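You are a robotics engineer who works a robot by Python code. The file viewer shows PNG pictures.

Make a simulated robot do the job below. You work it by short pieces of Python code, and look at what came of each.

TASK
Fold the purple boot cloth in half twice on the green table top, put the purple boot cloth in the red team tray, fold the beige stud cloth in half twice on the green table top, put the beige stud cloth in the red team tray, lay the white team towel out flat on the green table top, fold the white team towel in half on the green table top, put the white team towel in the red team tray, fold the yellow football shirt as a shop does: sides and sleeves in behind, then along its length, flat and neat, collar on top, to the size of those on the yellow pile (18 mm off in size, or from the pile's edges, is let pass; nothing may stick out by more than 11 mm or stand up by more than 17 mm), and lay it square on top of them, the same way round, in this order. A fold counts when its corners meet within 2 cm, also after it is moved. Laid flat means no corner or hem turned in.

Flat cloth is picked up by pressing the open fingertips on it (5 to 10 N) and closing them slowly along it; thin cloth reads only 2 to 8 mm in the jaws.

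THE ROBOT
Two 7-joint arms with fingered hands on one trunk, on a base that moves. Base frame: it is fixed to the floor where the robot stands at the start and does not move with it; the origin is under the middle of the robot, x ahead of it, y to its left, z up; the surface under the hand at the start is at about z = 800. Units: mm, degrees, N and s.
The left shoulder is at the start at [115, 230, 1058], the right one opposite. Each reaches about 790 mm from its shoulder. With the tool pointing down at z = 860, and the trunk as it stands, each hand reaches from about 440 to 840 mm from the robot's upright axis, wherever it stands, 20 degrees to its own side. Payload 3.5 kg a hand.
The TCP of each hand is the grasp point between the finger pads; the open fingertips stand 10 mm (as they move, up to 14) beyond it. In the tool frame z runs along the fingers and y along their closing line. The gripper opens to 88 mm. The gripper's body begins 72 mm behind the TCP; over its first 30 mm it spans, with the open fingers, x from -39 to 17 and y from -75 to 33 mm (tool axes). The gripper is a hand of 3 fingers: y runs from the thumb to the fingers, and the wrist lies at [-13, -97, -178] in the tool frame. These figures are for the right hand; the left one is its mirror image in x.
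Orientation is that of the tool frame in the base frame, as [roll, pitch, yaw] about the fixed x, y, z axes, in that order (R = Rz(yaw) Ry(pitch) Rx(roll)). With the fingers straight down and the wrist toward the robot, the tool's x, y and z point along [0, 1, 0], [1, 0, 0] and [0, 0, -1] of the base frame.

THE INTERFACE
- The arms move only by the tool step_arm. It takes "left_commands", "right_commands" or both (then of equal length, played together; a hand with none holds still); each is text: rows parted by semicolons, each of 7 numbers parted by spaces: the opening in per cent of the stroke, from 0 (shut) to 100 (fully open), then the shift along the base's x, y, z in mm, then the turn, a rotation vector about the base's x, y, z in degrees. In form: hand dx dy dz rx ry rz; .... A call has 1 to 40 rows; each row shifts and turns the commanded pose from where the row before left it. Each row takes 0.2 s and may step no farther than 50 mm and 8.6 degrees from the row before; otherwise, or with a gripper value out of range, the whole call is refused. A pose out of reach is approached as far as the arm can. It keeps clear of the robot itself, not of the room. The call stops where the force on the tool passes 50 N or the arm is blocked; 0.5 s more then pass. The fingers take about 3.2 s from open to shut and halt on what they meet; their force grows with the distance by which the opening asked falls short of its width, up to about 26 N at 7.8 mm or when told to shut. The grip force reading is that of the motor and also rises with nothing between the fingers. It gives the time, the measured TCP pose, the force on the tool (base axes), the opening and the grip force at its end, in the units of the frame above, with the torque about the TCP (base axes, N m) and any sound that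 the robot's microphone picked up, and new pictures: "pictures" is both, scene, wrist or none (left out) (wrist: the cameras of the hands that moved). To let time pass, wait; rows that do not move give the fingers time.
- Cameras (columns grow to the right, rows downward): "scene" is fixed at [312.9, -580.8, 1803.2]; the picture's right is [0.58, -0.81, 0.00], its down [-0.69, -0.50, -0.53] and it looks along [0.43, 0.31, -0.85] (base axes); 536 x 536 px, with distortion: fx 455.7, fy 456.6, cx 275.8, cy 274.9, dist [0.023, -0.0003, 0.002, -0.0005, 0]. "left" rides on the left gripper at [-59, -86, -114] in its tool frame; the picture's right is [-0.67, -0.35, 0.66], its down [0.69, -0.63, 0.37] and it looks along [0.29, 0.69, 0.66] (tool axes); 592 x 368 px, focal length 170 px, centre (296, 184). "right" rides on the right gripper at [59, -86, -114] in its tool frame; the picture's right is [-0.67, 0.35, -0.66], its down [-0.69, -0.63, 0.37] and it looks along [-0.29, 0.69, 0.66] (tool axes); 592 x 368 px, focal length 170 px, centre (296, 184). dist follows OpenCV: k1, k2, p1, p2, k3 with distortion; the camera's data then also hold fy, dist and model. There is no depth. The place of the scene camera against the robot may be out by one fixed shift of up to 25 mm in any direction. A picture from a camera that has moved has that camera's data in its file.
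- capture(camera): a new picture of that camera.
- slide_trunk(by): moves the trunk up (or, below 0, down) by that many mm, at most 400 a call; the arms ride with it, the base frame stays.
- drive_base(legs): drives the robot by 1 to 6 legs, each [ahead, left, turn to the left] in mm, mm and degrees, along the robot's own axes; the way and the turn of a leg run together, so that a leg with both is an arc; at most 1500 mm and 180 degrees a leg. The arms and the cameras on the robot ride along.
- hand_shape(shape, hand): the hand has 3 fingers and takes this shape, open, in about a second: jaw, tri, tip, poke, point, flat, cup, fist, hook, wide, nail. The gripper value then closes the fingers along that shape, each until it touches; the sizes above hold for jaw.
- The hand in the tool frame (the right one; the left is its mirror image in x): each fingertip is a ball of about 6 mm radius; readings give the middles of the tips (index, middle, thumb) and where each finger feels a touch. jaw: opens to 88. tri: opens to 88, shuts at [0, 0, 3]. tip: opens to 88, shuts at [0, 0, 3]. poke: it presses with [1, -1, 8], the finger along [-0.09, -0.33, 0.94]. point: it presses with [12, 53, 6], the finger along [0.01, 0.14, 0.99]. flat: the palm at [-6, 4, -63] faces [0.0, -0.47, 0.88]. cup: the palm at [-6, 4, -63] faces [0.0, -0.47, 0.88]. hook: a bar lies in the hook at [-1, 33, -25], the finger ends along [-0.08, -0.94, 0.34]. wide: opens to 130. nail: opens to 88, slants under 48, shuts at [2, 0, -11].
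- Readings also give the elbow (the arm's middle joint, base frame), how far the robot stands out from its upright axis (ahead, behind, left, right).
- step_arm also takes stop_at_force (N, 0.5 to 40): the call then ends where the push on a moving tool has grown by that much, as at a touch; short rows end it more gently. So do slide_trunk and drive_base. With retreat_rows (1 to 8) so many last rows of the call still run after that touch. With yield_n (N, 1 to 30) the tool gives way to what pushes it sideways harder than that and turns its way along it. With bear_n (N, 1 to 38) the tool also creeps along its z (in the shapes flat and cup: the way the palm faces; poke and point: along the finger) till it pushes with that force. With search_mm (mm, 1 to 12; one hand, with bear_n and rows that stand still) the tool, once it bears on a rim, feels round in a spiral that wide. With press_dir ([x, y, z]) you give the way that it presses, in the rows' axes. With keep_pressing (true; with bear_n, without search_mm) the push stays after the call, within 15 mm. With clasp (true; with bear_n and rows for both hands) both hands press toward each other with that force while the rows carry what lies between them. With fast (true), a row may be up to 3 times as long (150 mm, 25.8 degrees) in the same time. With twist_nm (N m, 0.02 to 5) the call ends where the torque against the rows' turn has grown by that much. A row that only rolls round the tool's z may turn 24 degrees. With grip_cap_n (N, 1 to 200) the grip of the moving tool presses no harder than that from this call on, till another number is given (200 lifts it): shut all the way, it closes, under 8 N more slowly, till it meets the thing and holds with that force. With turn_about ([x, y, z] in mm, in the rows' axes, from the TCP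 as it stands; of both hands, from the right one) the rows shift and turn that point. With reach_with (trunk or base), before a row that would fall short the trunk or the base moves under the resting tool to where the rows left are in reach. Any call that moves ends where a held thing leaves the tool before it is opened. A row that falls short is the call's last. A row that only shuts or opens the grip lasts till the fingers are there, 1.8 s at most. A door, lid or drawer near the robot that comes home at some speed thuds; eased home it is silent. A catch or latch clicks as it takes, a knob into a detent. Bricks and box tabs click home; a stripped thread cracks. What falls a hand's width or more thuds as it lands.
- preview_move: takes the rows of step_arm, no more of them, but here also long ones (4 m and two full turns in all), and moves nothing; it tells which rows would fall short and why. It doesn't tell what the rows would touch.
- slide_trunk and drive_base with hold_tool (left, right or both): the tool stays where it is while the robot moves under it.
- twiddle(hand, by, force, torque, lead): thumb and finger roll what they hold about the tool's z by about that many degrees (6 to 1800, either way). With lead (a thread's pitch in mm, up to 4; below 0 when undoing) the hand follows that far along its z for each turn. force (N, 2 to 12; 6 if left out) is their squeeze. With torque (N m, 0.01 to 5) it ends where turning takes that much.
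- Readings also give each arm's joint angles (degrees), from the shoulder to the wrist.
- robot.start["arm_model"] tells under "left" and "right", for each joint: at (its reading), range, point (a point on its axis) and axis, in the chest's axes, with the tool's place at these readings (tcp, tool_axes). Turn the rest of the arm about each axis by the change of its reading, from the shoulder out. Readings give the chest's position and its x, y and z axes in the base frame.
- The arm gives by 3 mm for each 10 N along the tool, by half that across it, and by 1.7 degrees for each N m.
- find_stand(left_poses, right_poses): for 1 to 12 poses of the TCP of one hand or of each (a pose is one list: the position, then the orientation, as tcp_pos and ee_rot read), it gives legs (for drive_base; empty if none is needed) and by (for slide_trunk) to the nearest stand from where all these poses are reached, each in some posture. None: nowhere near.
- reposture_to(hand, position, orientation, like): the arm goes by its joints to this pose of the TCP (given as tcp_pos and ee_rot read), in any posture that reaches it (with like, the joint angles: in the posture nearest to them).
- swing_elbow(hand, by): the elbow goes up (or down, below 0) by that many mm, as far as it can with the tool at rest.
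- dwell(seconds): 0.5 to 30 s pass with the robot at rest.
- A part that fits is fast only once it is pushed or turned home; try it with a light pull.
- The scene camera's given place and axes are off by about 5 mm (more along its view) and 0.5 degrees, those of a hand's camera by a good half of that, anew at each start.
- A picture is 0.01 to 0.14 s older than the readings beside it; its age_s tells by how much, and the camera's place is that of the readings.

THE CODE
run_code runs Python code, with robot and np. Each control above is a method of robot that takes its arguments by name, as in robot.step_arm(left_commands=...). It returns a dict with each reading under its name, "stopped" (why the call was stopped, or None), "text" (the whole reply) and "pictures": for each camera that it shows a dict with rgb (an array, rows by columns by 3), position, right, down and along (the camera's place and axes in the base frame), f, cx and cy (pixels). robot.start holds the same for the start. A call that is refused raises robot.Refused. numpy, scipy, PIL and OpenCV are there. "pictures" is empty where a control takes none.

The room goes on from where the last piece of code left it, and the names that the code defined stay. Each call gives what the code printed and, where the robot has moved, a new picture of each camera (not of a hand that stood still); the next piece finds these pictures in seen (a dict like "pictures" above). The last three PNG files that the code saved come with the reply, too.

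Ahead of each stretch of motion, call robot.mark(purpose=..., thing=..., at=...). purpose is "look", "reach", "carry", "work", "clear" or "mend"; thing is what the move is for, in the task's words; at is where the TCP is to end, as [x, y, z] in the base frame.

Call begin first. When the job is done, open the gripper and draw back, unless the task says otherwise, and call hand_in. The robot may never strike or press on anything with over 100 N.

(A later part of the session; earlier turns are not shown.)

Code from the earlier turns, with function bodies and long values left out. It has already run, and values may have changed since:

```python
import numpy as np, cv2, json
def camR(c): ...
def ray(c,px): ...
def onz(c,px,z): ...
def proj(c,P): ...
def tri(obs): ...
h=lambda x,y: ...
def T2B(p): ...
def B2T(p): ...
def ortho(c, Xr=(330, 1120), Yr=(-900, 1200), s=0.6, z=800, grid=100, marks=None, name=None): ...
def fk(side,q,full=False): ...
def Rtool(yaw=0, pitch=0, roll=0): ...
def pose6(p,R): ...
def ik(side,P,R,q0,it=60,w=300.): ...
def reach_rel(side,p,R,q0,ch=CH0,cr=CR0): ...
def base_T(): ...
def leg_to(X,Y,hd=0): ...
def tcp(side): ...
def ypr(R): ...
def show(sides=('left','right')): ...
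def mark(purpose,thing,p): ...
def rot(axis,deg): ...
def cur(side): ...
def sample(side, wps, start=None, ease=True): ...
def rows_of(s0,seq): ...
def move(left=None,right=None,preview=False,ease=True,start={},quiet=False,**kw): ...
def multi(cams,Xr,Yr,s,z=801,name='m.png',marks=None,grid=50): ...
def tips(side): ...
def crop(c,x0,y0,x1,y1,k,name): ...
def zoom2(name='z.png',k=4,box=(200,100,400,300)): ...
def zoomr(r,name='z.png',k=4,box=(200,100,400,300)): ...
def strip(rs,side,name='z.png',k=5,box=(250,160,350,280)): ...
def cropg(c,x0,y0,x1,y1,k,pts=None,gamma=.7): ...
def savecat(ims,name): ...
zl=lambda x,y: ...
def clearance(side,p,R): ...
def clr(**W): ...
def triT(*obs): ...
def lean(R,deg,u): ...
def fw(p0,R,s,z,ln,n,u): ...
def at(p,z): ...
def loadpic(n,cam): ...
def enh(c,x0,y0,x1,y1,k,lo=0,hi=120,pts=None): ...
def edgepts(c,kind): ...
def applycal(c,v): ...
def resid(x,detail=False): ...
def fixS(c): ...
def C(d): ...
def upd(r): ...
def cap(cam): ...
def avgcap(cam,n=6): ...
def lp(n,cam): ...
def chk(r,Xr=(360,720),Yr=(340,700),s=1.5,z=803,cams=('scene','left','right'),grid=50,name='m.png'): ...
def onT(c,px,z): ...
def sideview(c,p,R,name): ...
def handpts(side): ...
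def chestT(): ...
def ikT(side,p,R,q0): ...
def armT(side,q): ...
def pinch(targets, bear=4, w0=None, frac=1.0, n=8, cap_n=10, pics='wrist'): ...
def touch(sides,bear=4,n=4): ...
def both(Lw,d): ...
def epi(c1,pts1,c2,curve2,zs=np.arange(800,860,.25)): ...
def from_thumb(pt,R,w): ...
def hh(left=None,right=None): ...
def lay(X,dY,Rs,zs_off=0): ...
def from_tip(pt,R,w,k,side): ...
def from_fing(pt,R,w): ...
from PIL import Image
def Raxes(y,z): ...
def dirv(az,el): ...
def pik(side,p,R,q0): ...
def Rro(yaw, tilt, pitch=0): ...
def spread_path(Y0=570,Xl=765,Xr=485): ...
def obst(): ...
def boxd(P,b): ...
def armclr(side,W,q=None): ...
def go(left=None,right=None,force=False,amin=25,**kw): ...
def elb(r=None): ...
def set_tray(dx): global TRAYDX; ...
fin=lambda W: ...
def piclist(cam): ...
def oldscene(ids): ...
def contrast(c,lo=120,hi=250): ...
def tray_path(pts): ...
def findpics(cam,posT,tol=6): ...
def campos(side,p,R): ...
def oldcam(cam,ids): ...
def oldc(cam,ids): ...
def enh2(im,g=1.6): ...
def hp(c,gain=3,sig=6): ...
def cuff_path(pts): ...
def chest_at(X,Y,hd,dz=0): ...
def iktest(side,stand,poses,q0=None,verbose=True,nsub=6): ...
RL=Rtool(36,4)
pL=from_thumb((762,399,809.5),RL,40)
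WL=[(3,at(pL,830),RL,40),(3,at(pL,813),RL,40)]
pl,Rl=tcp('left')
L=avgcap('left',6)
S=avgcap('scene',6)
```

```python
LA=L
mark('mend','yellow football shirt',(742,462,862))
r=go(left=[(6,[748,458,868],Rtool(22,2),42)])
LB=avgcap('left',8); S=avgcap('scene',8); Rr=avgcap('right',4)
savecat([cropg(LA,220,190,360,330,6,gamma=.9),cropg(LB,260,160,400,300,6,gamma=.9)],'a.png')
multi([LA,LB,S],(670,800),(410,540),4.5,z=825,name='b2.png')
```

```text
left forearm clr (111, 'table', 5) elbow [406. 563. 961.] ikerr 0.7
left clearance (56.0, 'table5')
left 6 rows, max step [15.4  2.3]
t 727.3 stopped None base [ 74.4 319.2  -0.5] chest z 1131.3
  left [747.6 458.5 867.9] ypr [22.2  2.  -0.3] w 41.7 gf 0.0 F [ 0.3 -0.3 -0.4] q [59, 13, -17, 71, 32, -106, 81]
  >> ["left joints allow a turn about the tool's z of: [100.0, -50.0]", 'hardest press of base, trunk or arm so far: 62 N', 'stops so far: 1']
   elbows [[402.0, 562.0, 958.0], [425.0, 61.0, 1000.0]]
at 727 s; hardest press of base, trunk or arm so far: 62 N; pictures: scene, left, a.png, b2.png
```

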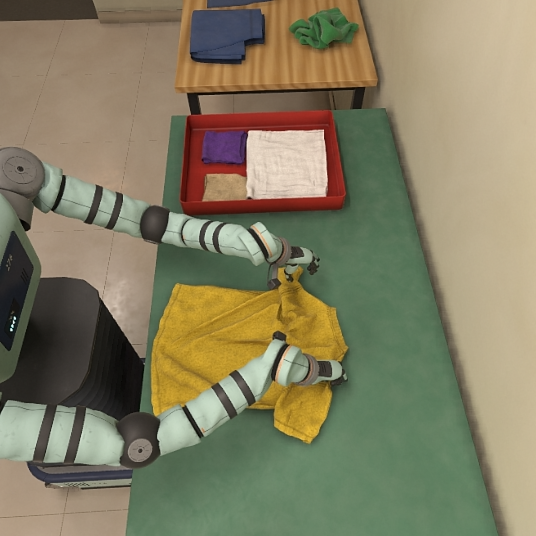

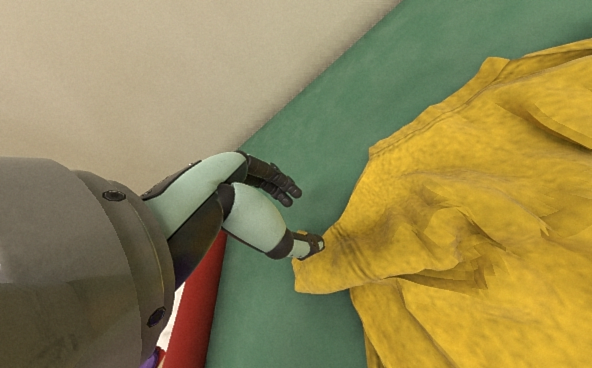

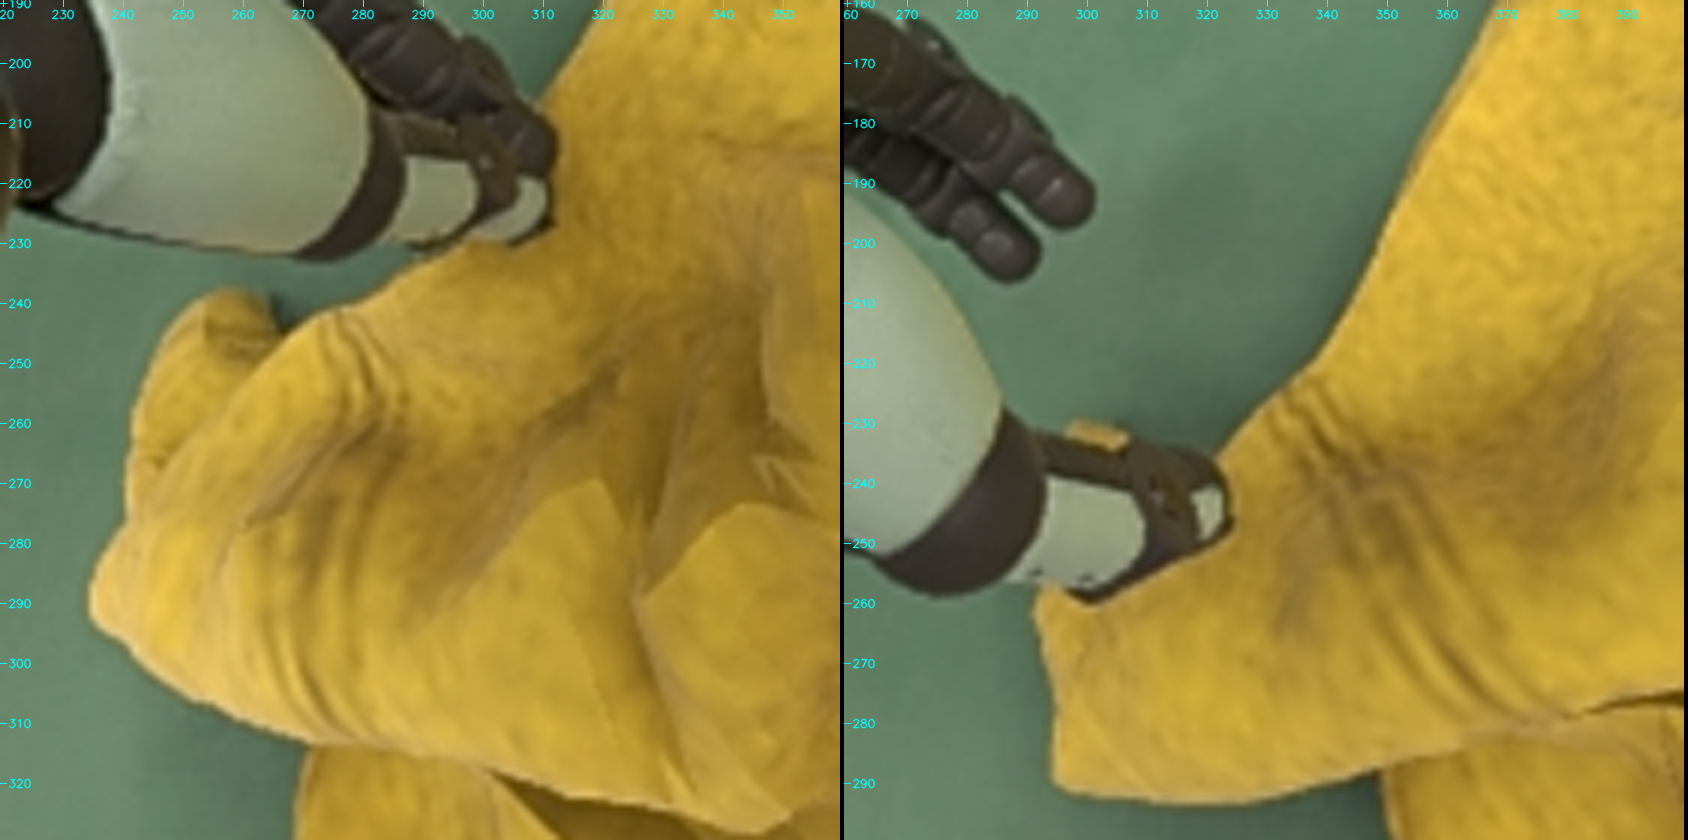

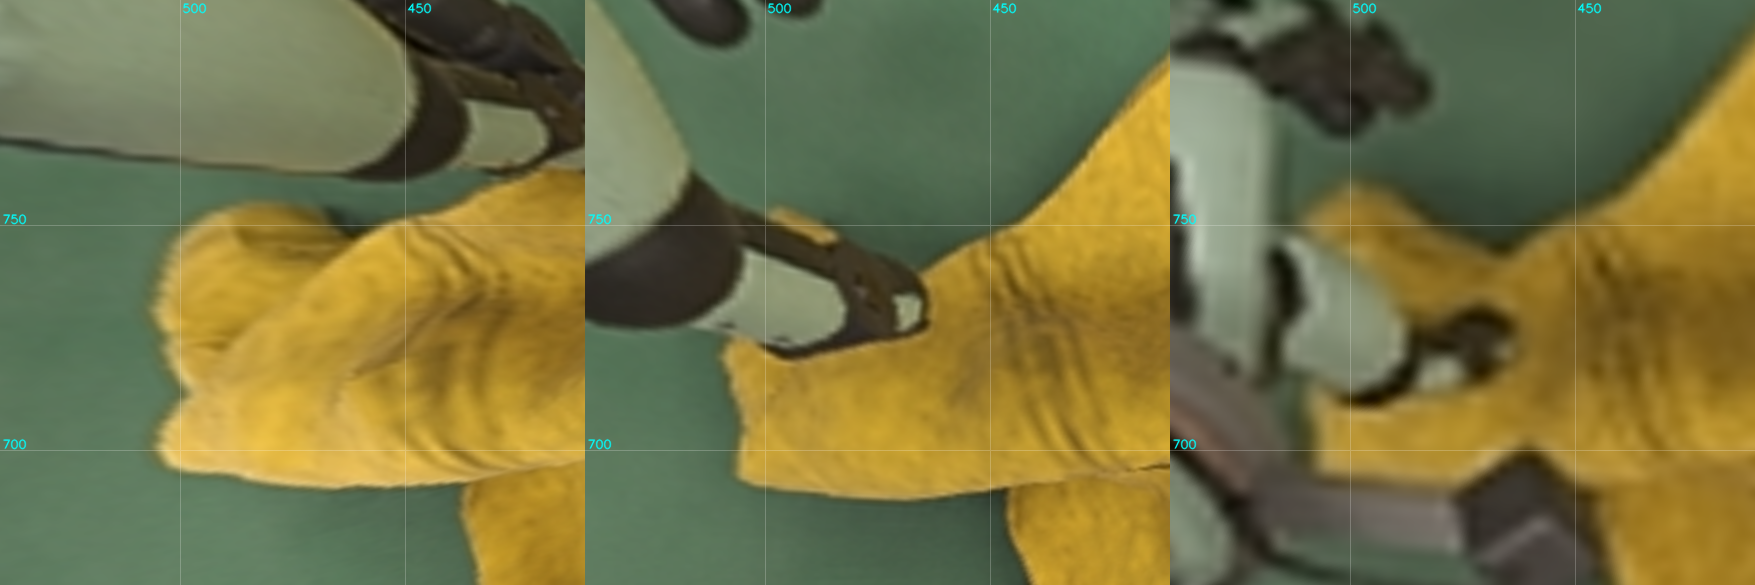

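```python
print(triT((LB,(334,224)),(S,proj(fixS(S),T2B(np.array([[748,445,825.]])))[0])))
RL=Rtool(25,-1); pL=from_thumb((715,431,815),RL,40)
mark('reach','yellow football shirt',pL)
WL=[(3,at(pL,842),RL,40),(4,at(pL,816),RL,40)]
hh(WL,None); print(pL)
r=go(left=WL)
r=touch(['left'],bear=5,n=7); print(tips('left').round(1))
L=avgcap('left',4); S=avgcap('scene',6)
savecat([cropg(L,220,130,400,310,5,gamma=.9)],'a.png')
multi([L,S],(670,800),(400,530),5,z=818,name='b2.png',marks=tips('left'))
```

```text
([748.8, 450.0, 819.4], [[1.5, 0.0], [0.1, -0.6]])
hand-hand (41.4, 6)
[738.60470186 442.00705324 817.34581098]
left forearm clr (101, 'table', 5) elbow [398. 548. 951.] ikerr 0.4
left clearance (29.4, 'table5')
left 7 rows, max step [14.1  1.4]
t 729.2 stopped None base [ 74.4 319.2  -0.4] chest z 1131.4
  left [738.2 441.8 816.1] ypr [24.9 -1.   0.2] w 40.6 gf 0.0 F [ 0.3 -1.  -0.1] q [59, 12, -24, 65, 32, -101, 88]
  >> ["left joints allow a turn about the tool's z of: [100.0, -40.0]", 'hardest press of base, trunk or arm so far: 62 N', 'stops so far: 1']
   elbows [[400.0, 557.0, 955.0], [425.0, 61.0, 1000.0]]
left 7 rows, max step [0. 0.]
t 730.8 stopped None base [ 74.3 319.3  -0.4] chest z 1131.5
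  left [738.4 442.  814.9] ypr [24.9 -1.1  0.2] w 39.4 gf 0.1 F [-1.1  1.2  5.9] q [59, 12, -24, 64, 32, -101, 87]
  >> ["left joints allow a turn about the tool's z of: [100.0, -40.0]", 'hardest press of base, trunk or arm so far: 62 N', 'stops so far: 1']
[[764.4 448.8 811.9]
 [757.5 460.7 812. ]
 [714.4 430.6 812.9]]
at 731 s; hardest press of base, trunk or arm so far: 62 N; pictures: scene, left, a.png, b2.png
```

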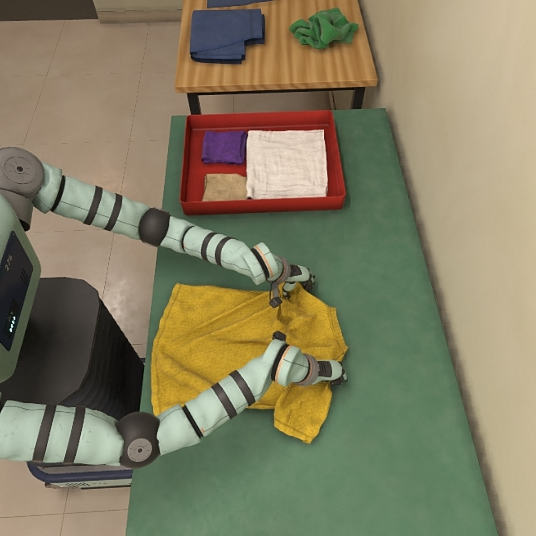

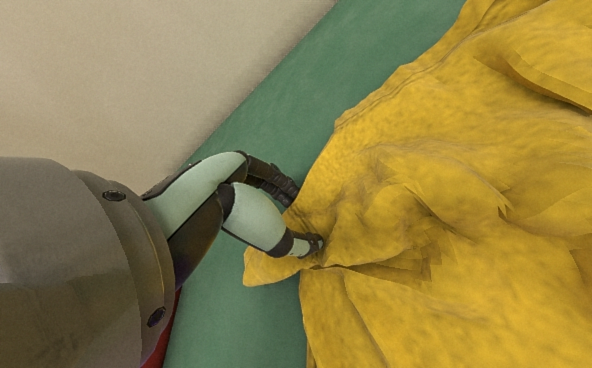

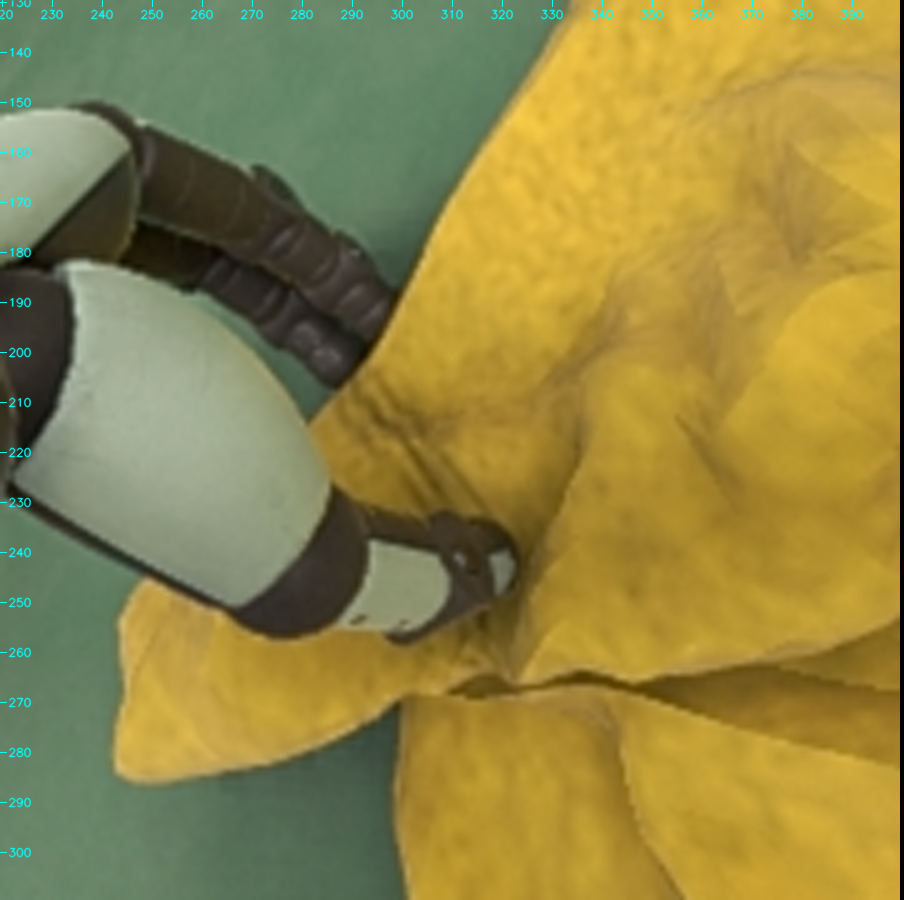

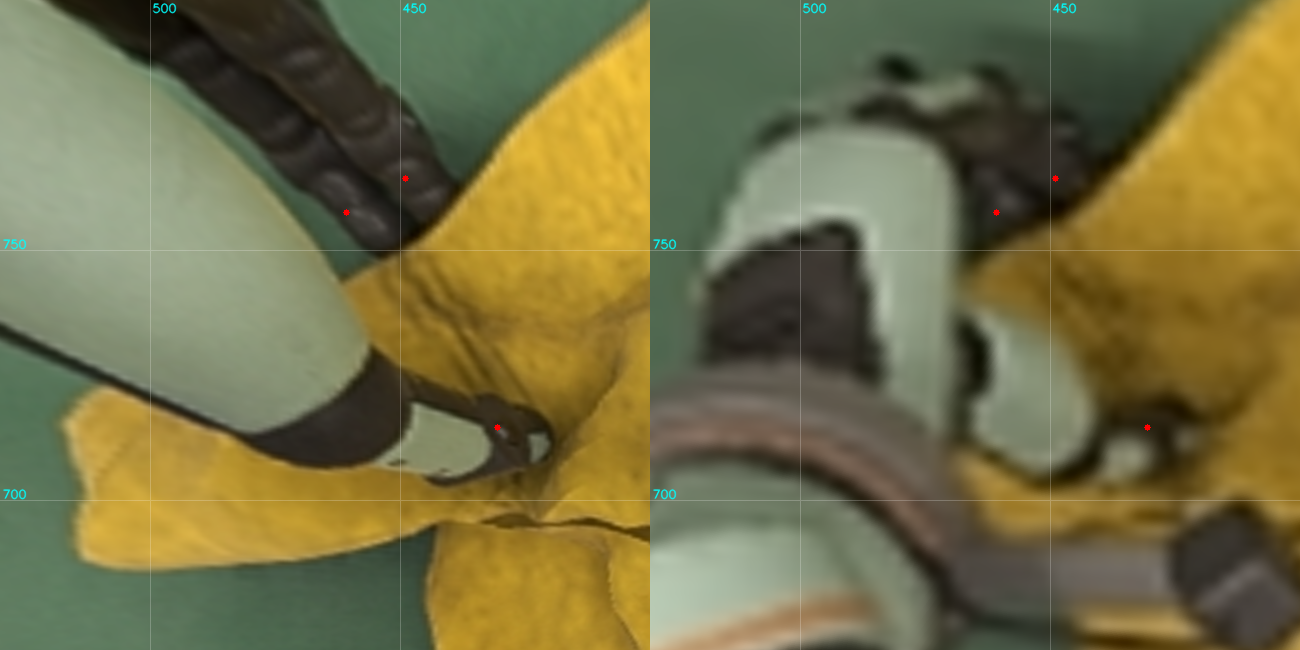

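```python
th=tips('left')[2]; RL=Rtool(25,5)
W=[]
for w,dz in [(36,0),(31,0),(26,0),(21,0),(16,0.5),(11,2),(6,4),(0,5)]:
    W.append((1,from_thumb(th+[0,0,dz-0.8],Rtool(25,2 if w==36 else 5),max(w,4)),Rtool(25,2 if w==36 else 5),w))
W.append((4,None,None,0))
r=move(left=W,ease=False)
print(r['left_fingertips'])
L=avgcap('left',4)
savecat([cropg(L,220,130,400,310,5,gamma=.9)],'a.png')
```

```text
left 12 rows, max step [3.1 3.1]
t 733.3 stopped None base [ 74.3 319.3  -0.4] chest z 1131.4
  left [721.4 434.2 818.7] ypr [25.2  4.8  0.3] w 10.9 gf 12.4 F [ 0.8 -0.5  2.3] q [54, 12, -26, 74, 27, -104, 92]
  >> ["left joints allow a turn about the tool's z of: [120.0, -50.0]", 'hardest press of base, trunk or arm so far: 62 N', 'stops so far: 1']
[[-4.3, 11.2, 1.7], [8.6, 9.8, 2.3], [-0.2, -4.2, 0.1]]
at 733 s; hardest press of base, trunk or arm so far: 62 N; pictures: scene, left, a.png
```

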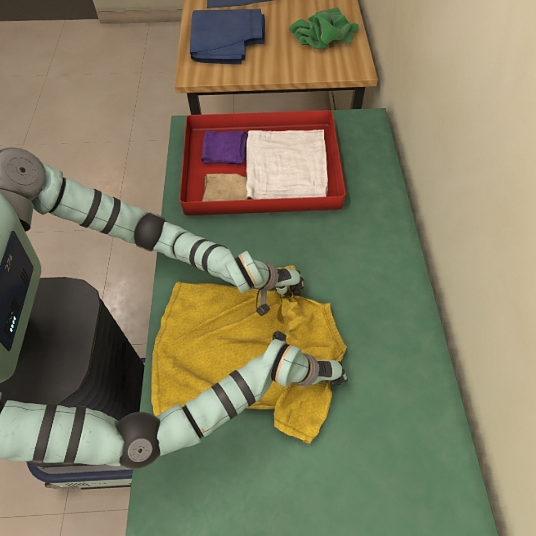

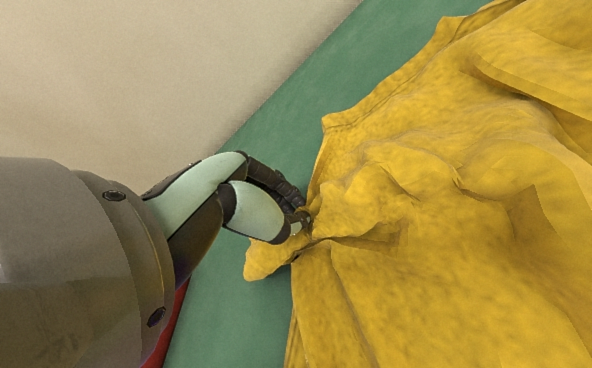

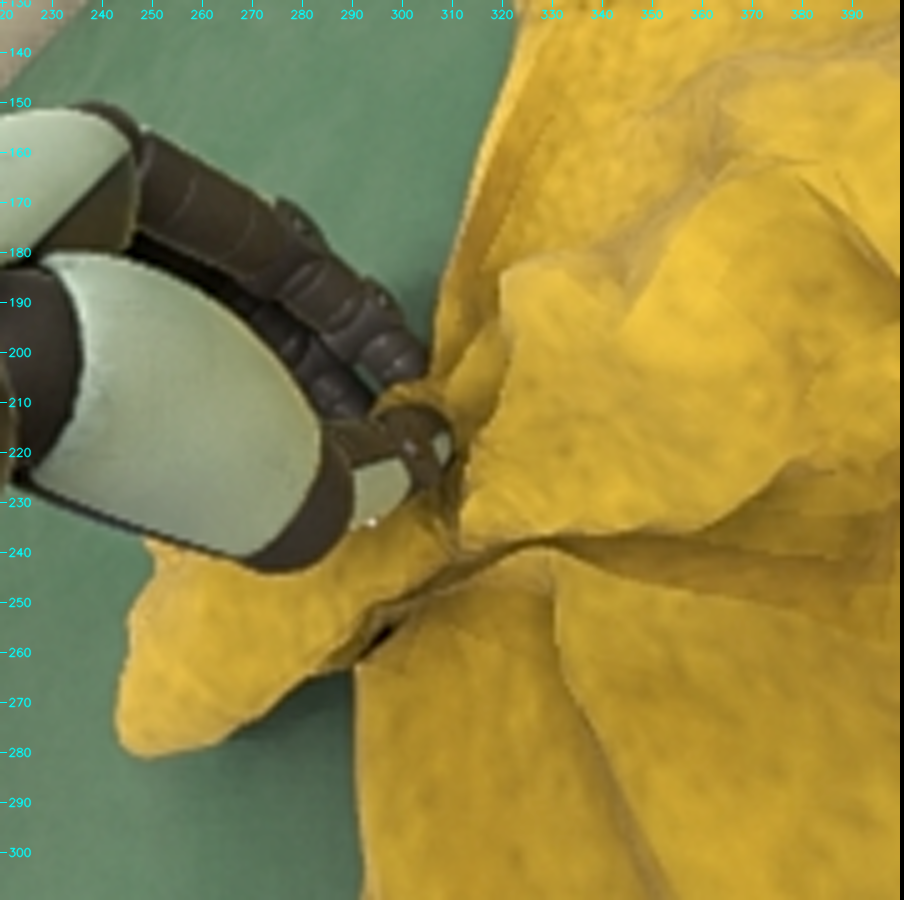

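```python
mark('carry','yellow football shirt',(680,190,1020))
pl,Rl=tcp('left'); pr,Rr_=tcp('right')
WL=[(3,pl+[6,3,35],Rtool(20,8),0),(8,[690,444,1020],Rtool(0,30),0)]
WR=[(3,pr+[-10,-4,40],Rtool(3,8),0),(8,[690,194,1020],Rtool(3,30),0)]
hh(WL,WR)
r=go(left=WL,right=WR)
L=avgcap('left',3); Rr=avgcap('right',3); S=avgcap('scene',4)
Image.fromarray(np.concatenate([cv2.resize(L['rgb'],None,fx=1.6,fy=1.6),cv2.resize(Rr['rgb'],None,fx=1.6,fy=1.6)],0)).save('b2.png')
savecat([cropg(S,130,180,400,460,4,gamma=1)],'a.png')
```

```text
hand-hand (36.5, 0)
left forearm clr (79, 'tray', 10) elbow [384. 642. 952.] ikerr 0.9
right forearm clr (134, 'table', 10) elbow [387. -40. 983.] ikerr 0.8
left clearance (41.9, 'table5')
right clearance (33.6, 'table5')
left 11 rows, max step [28.9  3.7]
right 11 rows, max step [32.7  2.8]
t 736.7 stopped None base [ 74.3 319.3  -0.4] chest z 1131.3
  left [ 690.8  443.9 1019.3] ypr [ 0.1 30.1 -0.1] w 7.4 gf 12.6 F [-1.6 -0.7  0.3] q [52, 27, -22, 113, 34, -103, 73]
  right [ 689.7  193.9 1018.2] ypr [ 3.  30.1 -0.1] w 7.8 gf 12.3 F [-1.5 -0.6  0.4] q [56, 35, -29, 113, 39, -98, 78]
  >> ["left joints allow a turn about the tool's z of: [300.0, -80.0]", "right joints allow a turn about the tool's z of: [90.0, -290.0]", 'hardest press of base, trunk or arm so far: 62 N', 'stops so far: 1']
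   elbows [[382.0, 641.0, 951.0], [385.0, -38.0, 979.0]]
at 738 s; hardest press of base, trunk or arm so far: 62 N; pictures: scene, right, left, b2.png, a.png
```

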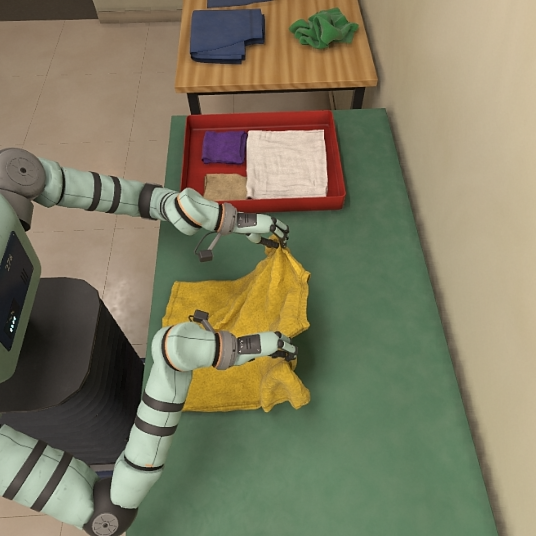

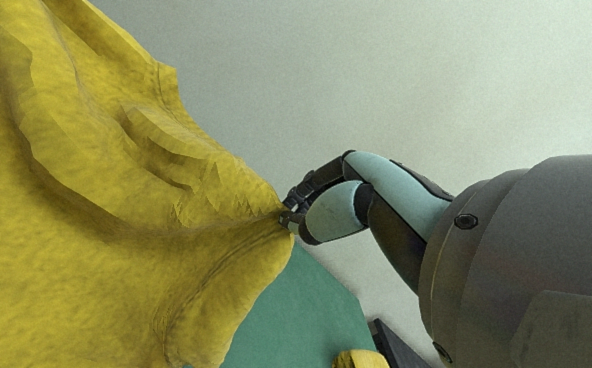

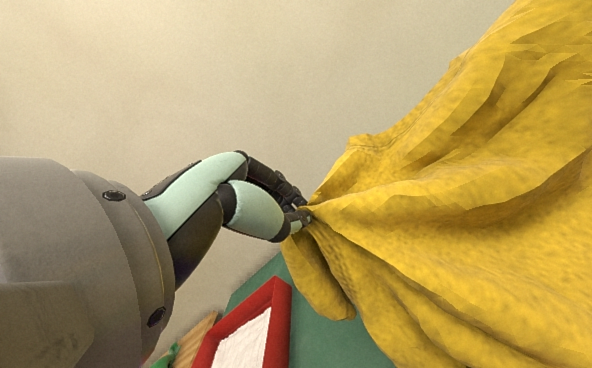

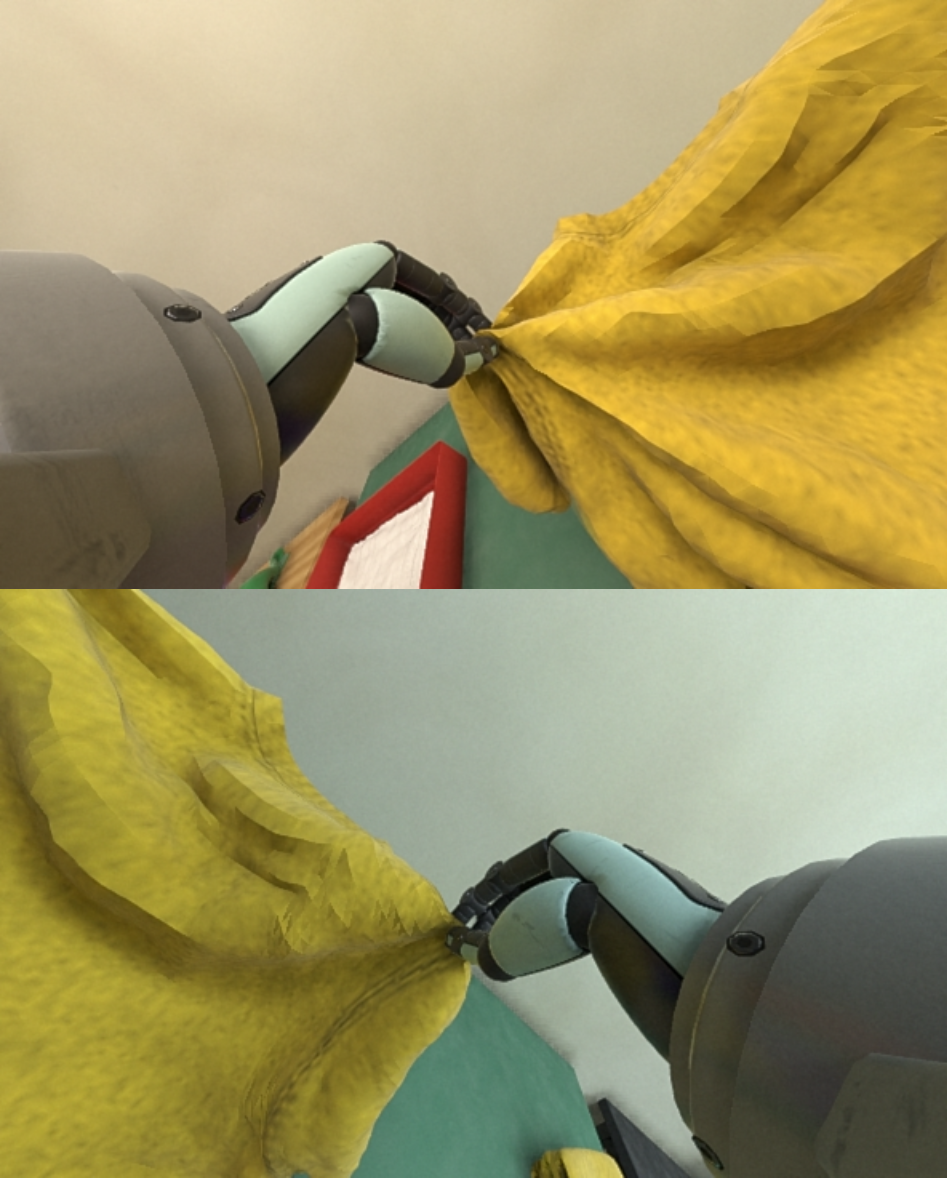

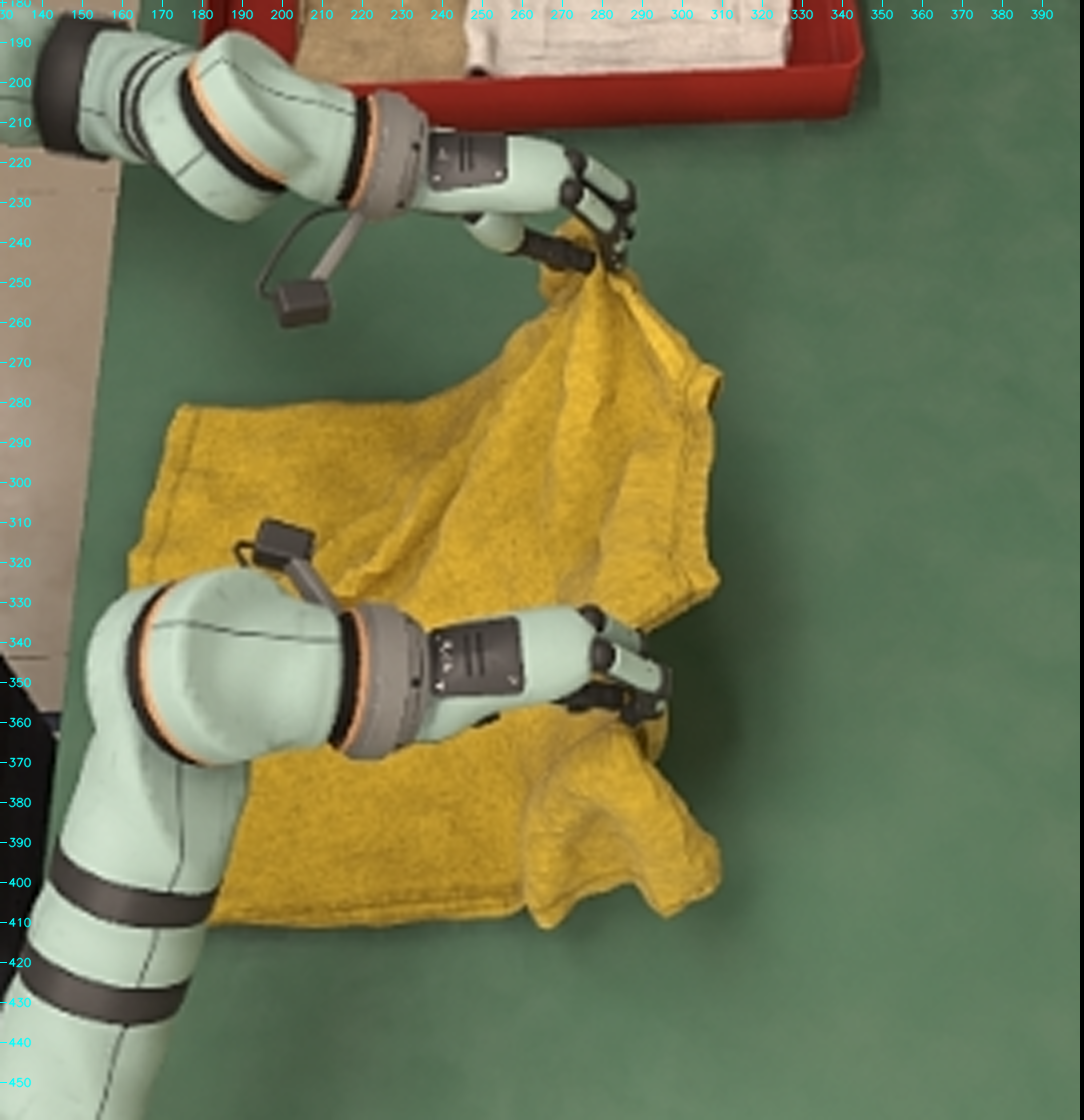

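```python
mark('carry','yellow football shirt',(610,185,1250))
WL=[(9,[610,453,1250],Rtool(-4,52),0)]
WR=[(9,[610,185,1250],Rtool(4,52),0)]
hh(WL,WR)
r=go(left=WL,right=WR)
L=avgcap('left',3); Rr=avgcap('right',3); S=avgcap('scene',4)
Image.fromarray(np.concatenate([cv2.resize(L['rgb'],None,fx=1.6,fy=1.6),cv2.resize(Rr['rgb'],None,fx=1.6,fy=1.6)],0)).save('b2.png')
savecat([cropg(S,130,100,370,440,3,gamma=1)],'a.png')
```

```text
hand-hand (92.9, 0)
left forearm clr (76, 'tray', 0) elbow [ 436.  616. 1032.] ikerr 0.5
right forearm clr (129, 'table', 0) elbow [ 430.  -23. 1061.] ikerr 0.5
left clearance (232.0, 'table4')
right clearance (231.0, 'table4')
left 9 rows, max step [40.6  2.5]
right 9 rows, max step [40.7  2.4]
t 740.1 stopped None base [ 74.3 319.3  -0.4] chest z 1131.3
  left [ 609.5  453.  1250.4] ypr [-3.9 52.  -0. ] w 7.8 gf 12.0 F [ 0.4 -0.6  1. ] q [71, 27, -8, 130, 49, -125, 74]
  right [ 611.   185.1 1250.6] ypr [ 4.  52.1 -0.2] w 7.8 gf 11.6 F [-0.8 -0.4 -0.4] q [73, 36, -15, 130, 53, -122, 82]
  >> ["left joints allow a turn about the tool's z of: [310.0, -80.0]", "right joints allow a turn about the tool's z of: [80.0, -310.0]", 'hardest press of base, trunk or arm so far: 62 N', 'stops so far: 1']
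   elbows [[436.0, 619.0, 1036.0], [430.0, -23.0, 1064.0]]
at 743 s; hardest press of base, trunk or arm so far: 62 N; pictures: scene, right, left, b2.png, a.png
```

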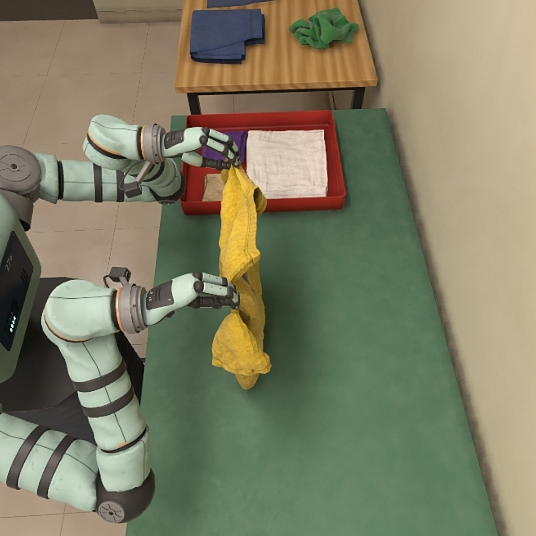

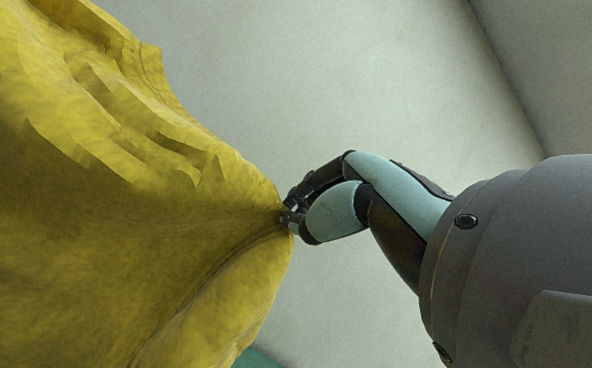

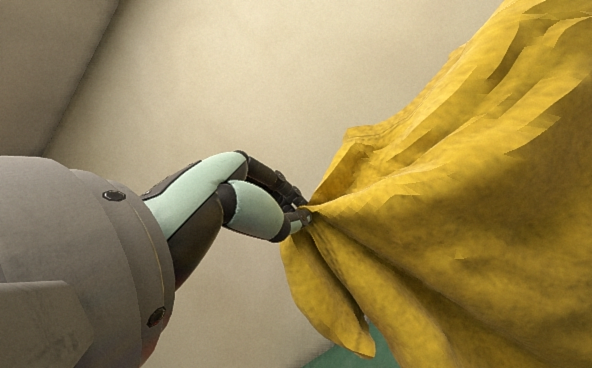

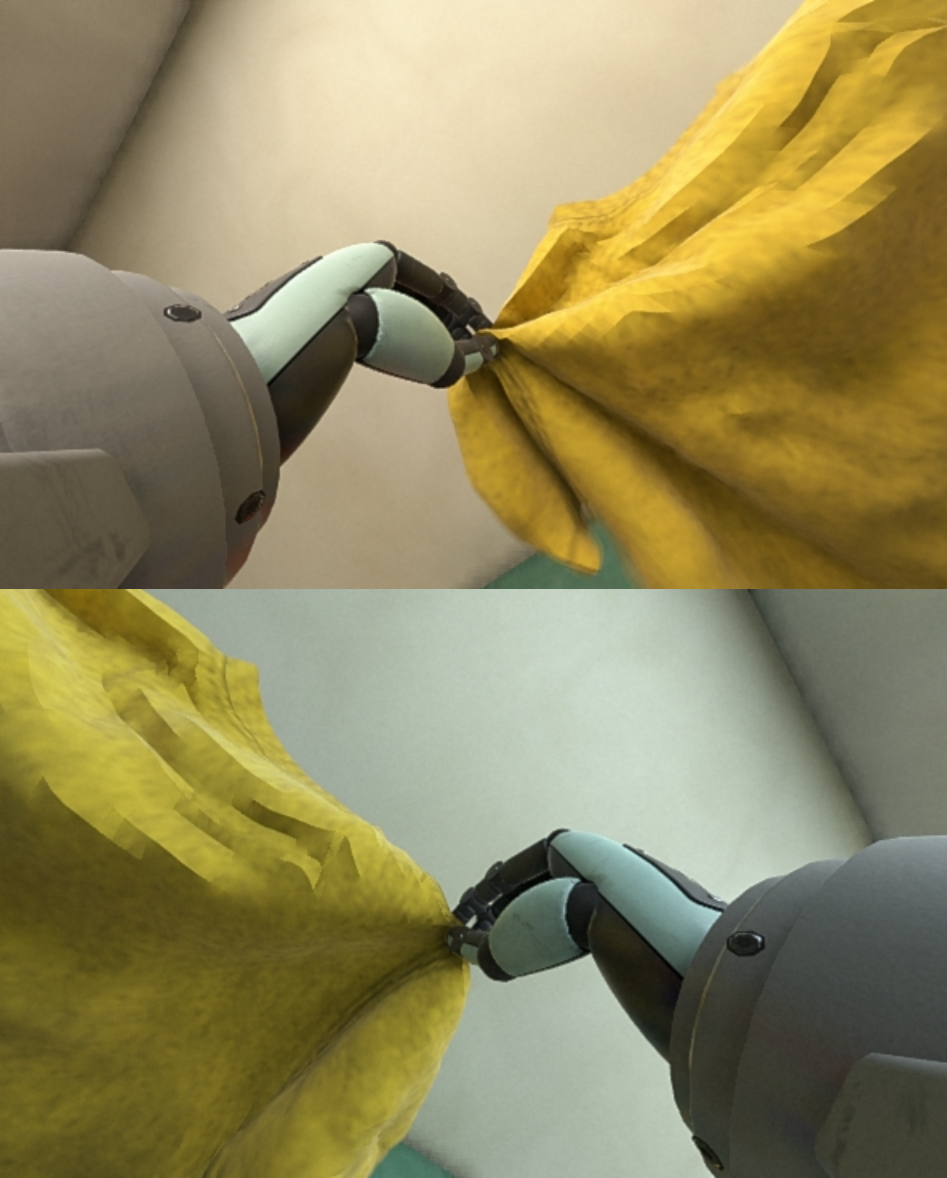

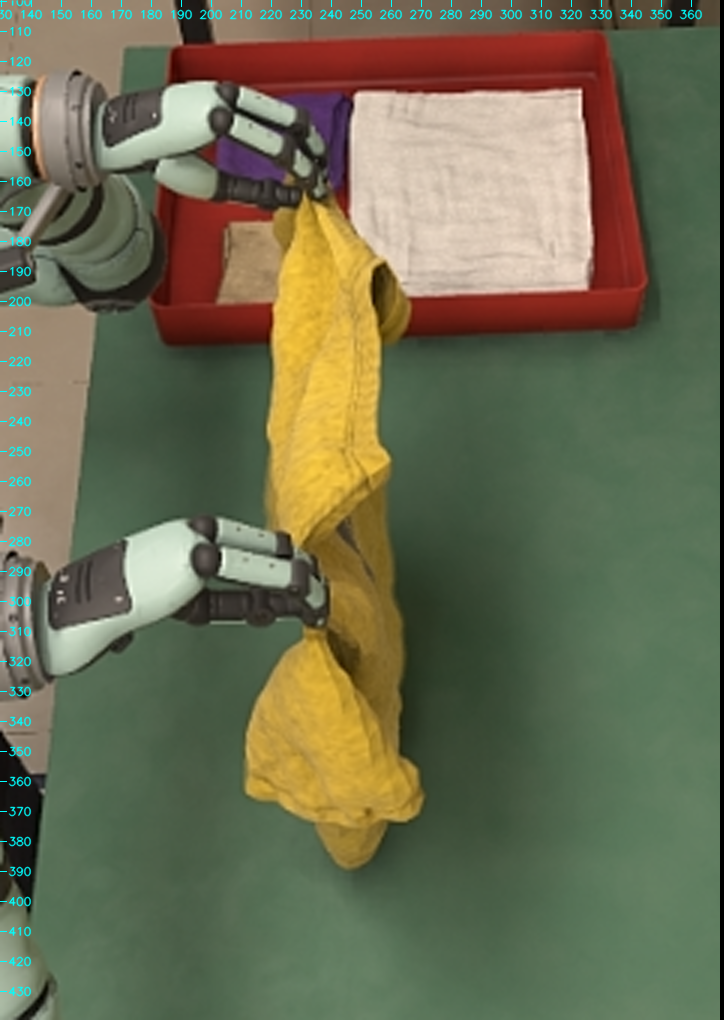

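```python
mark('carry','yellow football shirt',(745,185,815))
r=robot.drive_base(legs=[leg_to(-212,319,0)]); upd(r); show()
WL=[(10,[347,453,1000],Rtool(-2,34),0)]
WR=[(10,[347,185,1000],Rtool(3,34),0)]
r=go(left=WL,right=WR)
iktest('left',(74,319,0),[((633,453,1000),Rtool(-2,34))]); iktest('right',(74,319,0),[((633,185,1000),Rtool(3,34))])
L=avgcap('left',3); Rr=avgcap('right',3); S=avgcap('scene',4)
savecat([cropg(S,20,140,260,480,3,gamma=1)],'a.png')
```

```text
t 746.1 stopped None base [-2.099e+02  3.198e+02  2.000e-01] chest z 1131.5
  left [ 318.2  455.6 1251.1] ypr [-3.5 52.1 -0.2] w 7.8 gf 11.7 F [0.6 0.8 0. ] q [71, 27, -8, 130, 49, -125, 74]
  right [ 321.3  188.  1251. ] ypr [ 4.4 52.2 -0. ] w 7.8 gf 11.8 F [-0.4  0.3  0.2] q [73, 36, -15, 130, 53, -122, 83]
left forearm clr (265, 'table', 3) elbow [ 51. 672. 924.] ikerr 0.5
right forearm clr (282, 'table', 4) elbow [ 61. -64. 953.] ikerr 0.4
left clearance (215.0, 'table4')
right clearance (215.0, 'table4')
left 10 rows, max step [37.4  1.8]
right 10 rows, max step [37.3  1.8]
t 749.1 stopped None base [-2.099e+02  3.198e+02  2.000e-01] chest z 1131.3
  left [348.4 452.9 999. ] ypr [-2.  33.9  0.2] w 7.4 gf 12.0 F [-0.7  0.8 -1.5] q [43, 31, -25, 126, 30, -101, 75]
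  right [348.4 184.7 999. ] ypr [ 3.1 33.9 -0.2] w 7.8 gf 12.2 F [-0.8 -1.5  0.4] q [47, 39, -31, 127, 33, -100, 84]
  >> ["left joints allow a turn about the tool's z of: [300.0, -70.0]", "right joints allow a turn about the tool's z of: [80.0, -310.0]", 'hardest press of base, trunk or arm so far: 62 N', 'stops so far: 1']
   elbows [[51.0, 671.0, 924.0], [63.0, -65.0, 954.0]]
  left [ 633  453 1000] [-2. 34.  0.] err 0.0 q [43, 31, -25, 125, 30, -100, 75] elb [337. 672. 924.] wr [ 454.  472. 1093.] (75, 'tray')
  right [ 633  185 1000] [ 3. 34. -0.] err 0.0 q [47, 39, -31, 125, 33, -99, 83] elb [347. -65. 955.] wr [ 454.  163. 1093.] (107, 'table')
at 751 s; hardest press of base, trunk or arm so far: 62 N; pictures: scene, right, left, a.png
```

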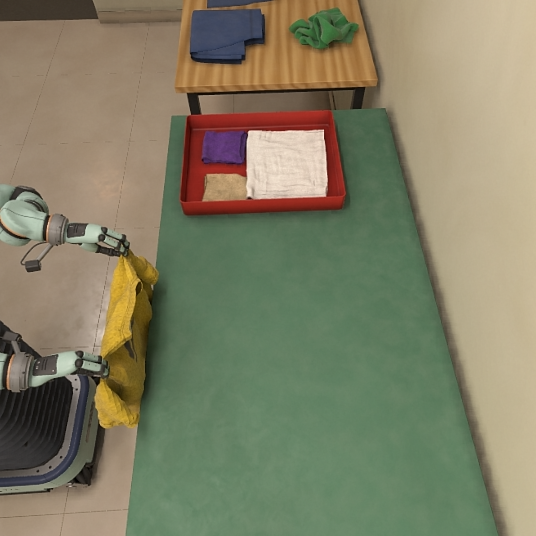

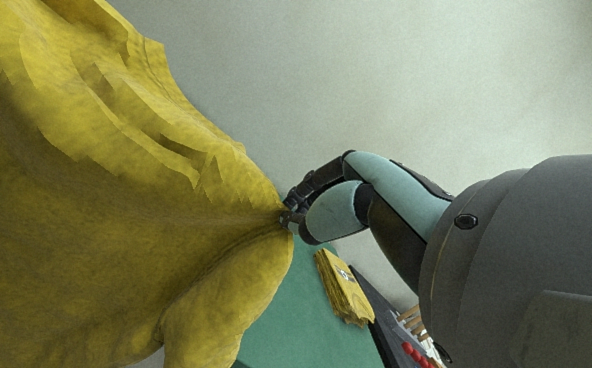

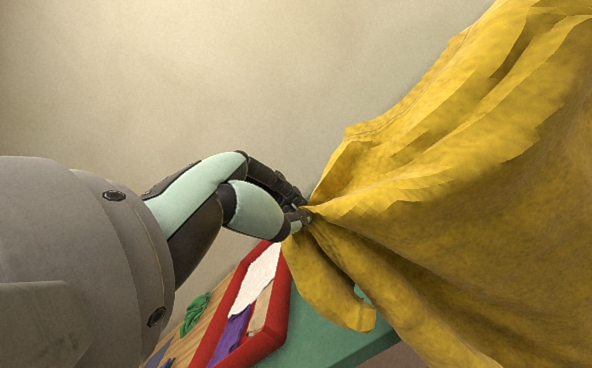

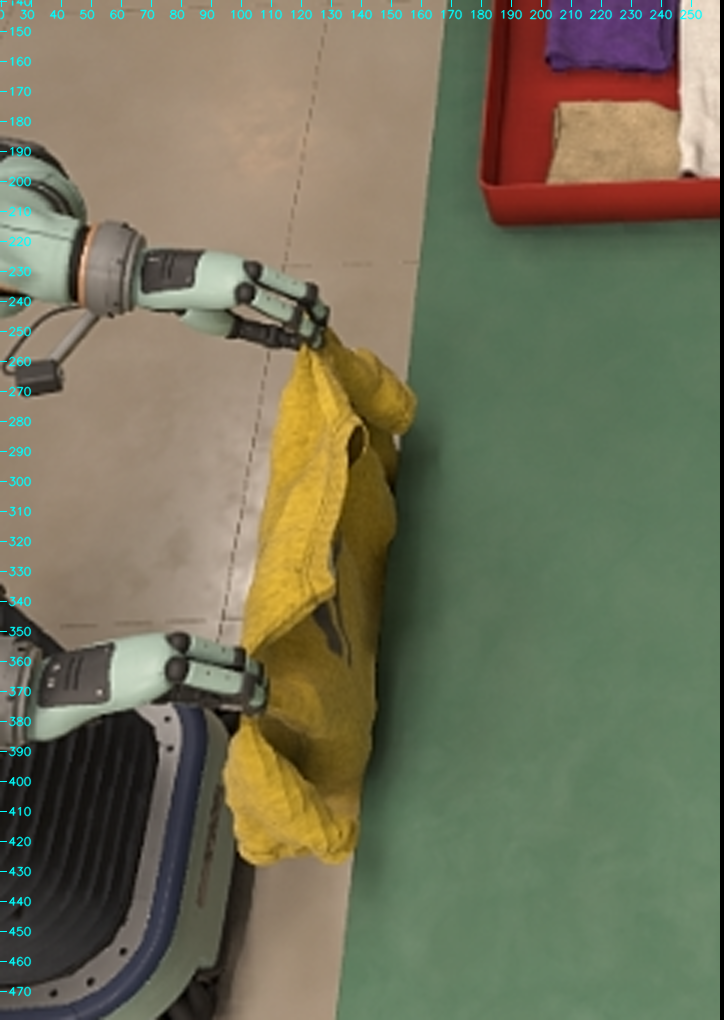

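```python
r=robot.drive_base(legs=[leg_to(66,319,0)]); upd(r); show(); elb(r)
L=avgcap('left',3); Rr=avgcap('right',3); S=avgcap('scene',4)
savecat([cropg(S,110,200,330,460,4,gamma=1)],'a.png')
Image.fromarray(np.concatenate([cv2.resize(L['rgb'],None,fx=1.6,fy=1.6),cv2.resize(Rr['rgb'],None,fx=1.6,fy=1.6)],0)).save('b2.png')
```

```text
t 752.7 stopped None base [ 69.5 315.    0.4] chest z 1131.5
  left [ 622.9  454.  1001.2] ypr [-1.9 34.1  0.2] w 7.4 gf 12.1 F [ 0.  -0.4  0.3] q [43, 31, -25, 126, 30, -101, 75]
  right [ 623.4  186.  1001.3] ypr [ 3.2 34.1 -0.1] w 7.8 gf 11.7 F [-0.2 -0.2  0.7] q [46, 39, -31, 127, 33, -100, 84]
   elbows [[328.0, 672.0, 923.0], [342.0, -65.0, 954.0]]
at 754 s; hardest press of base, trunk or arm so far: 62 N; pictures: scene, right, left, a.png, b2.png
```

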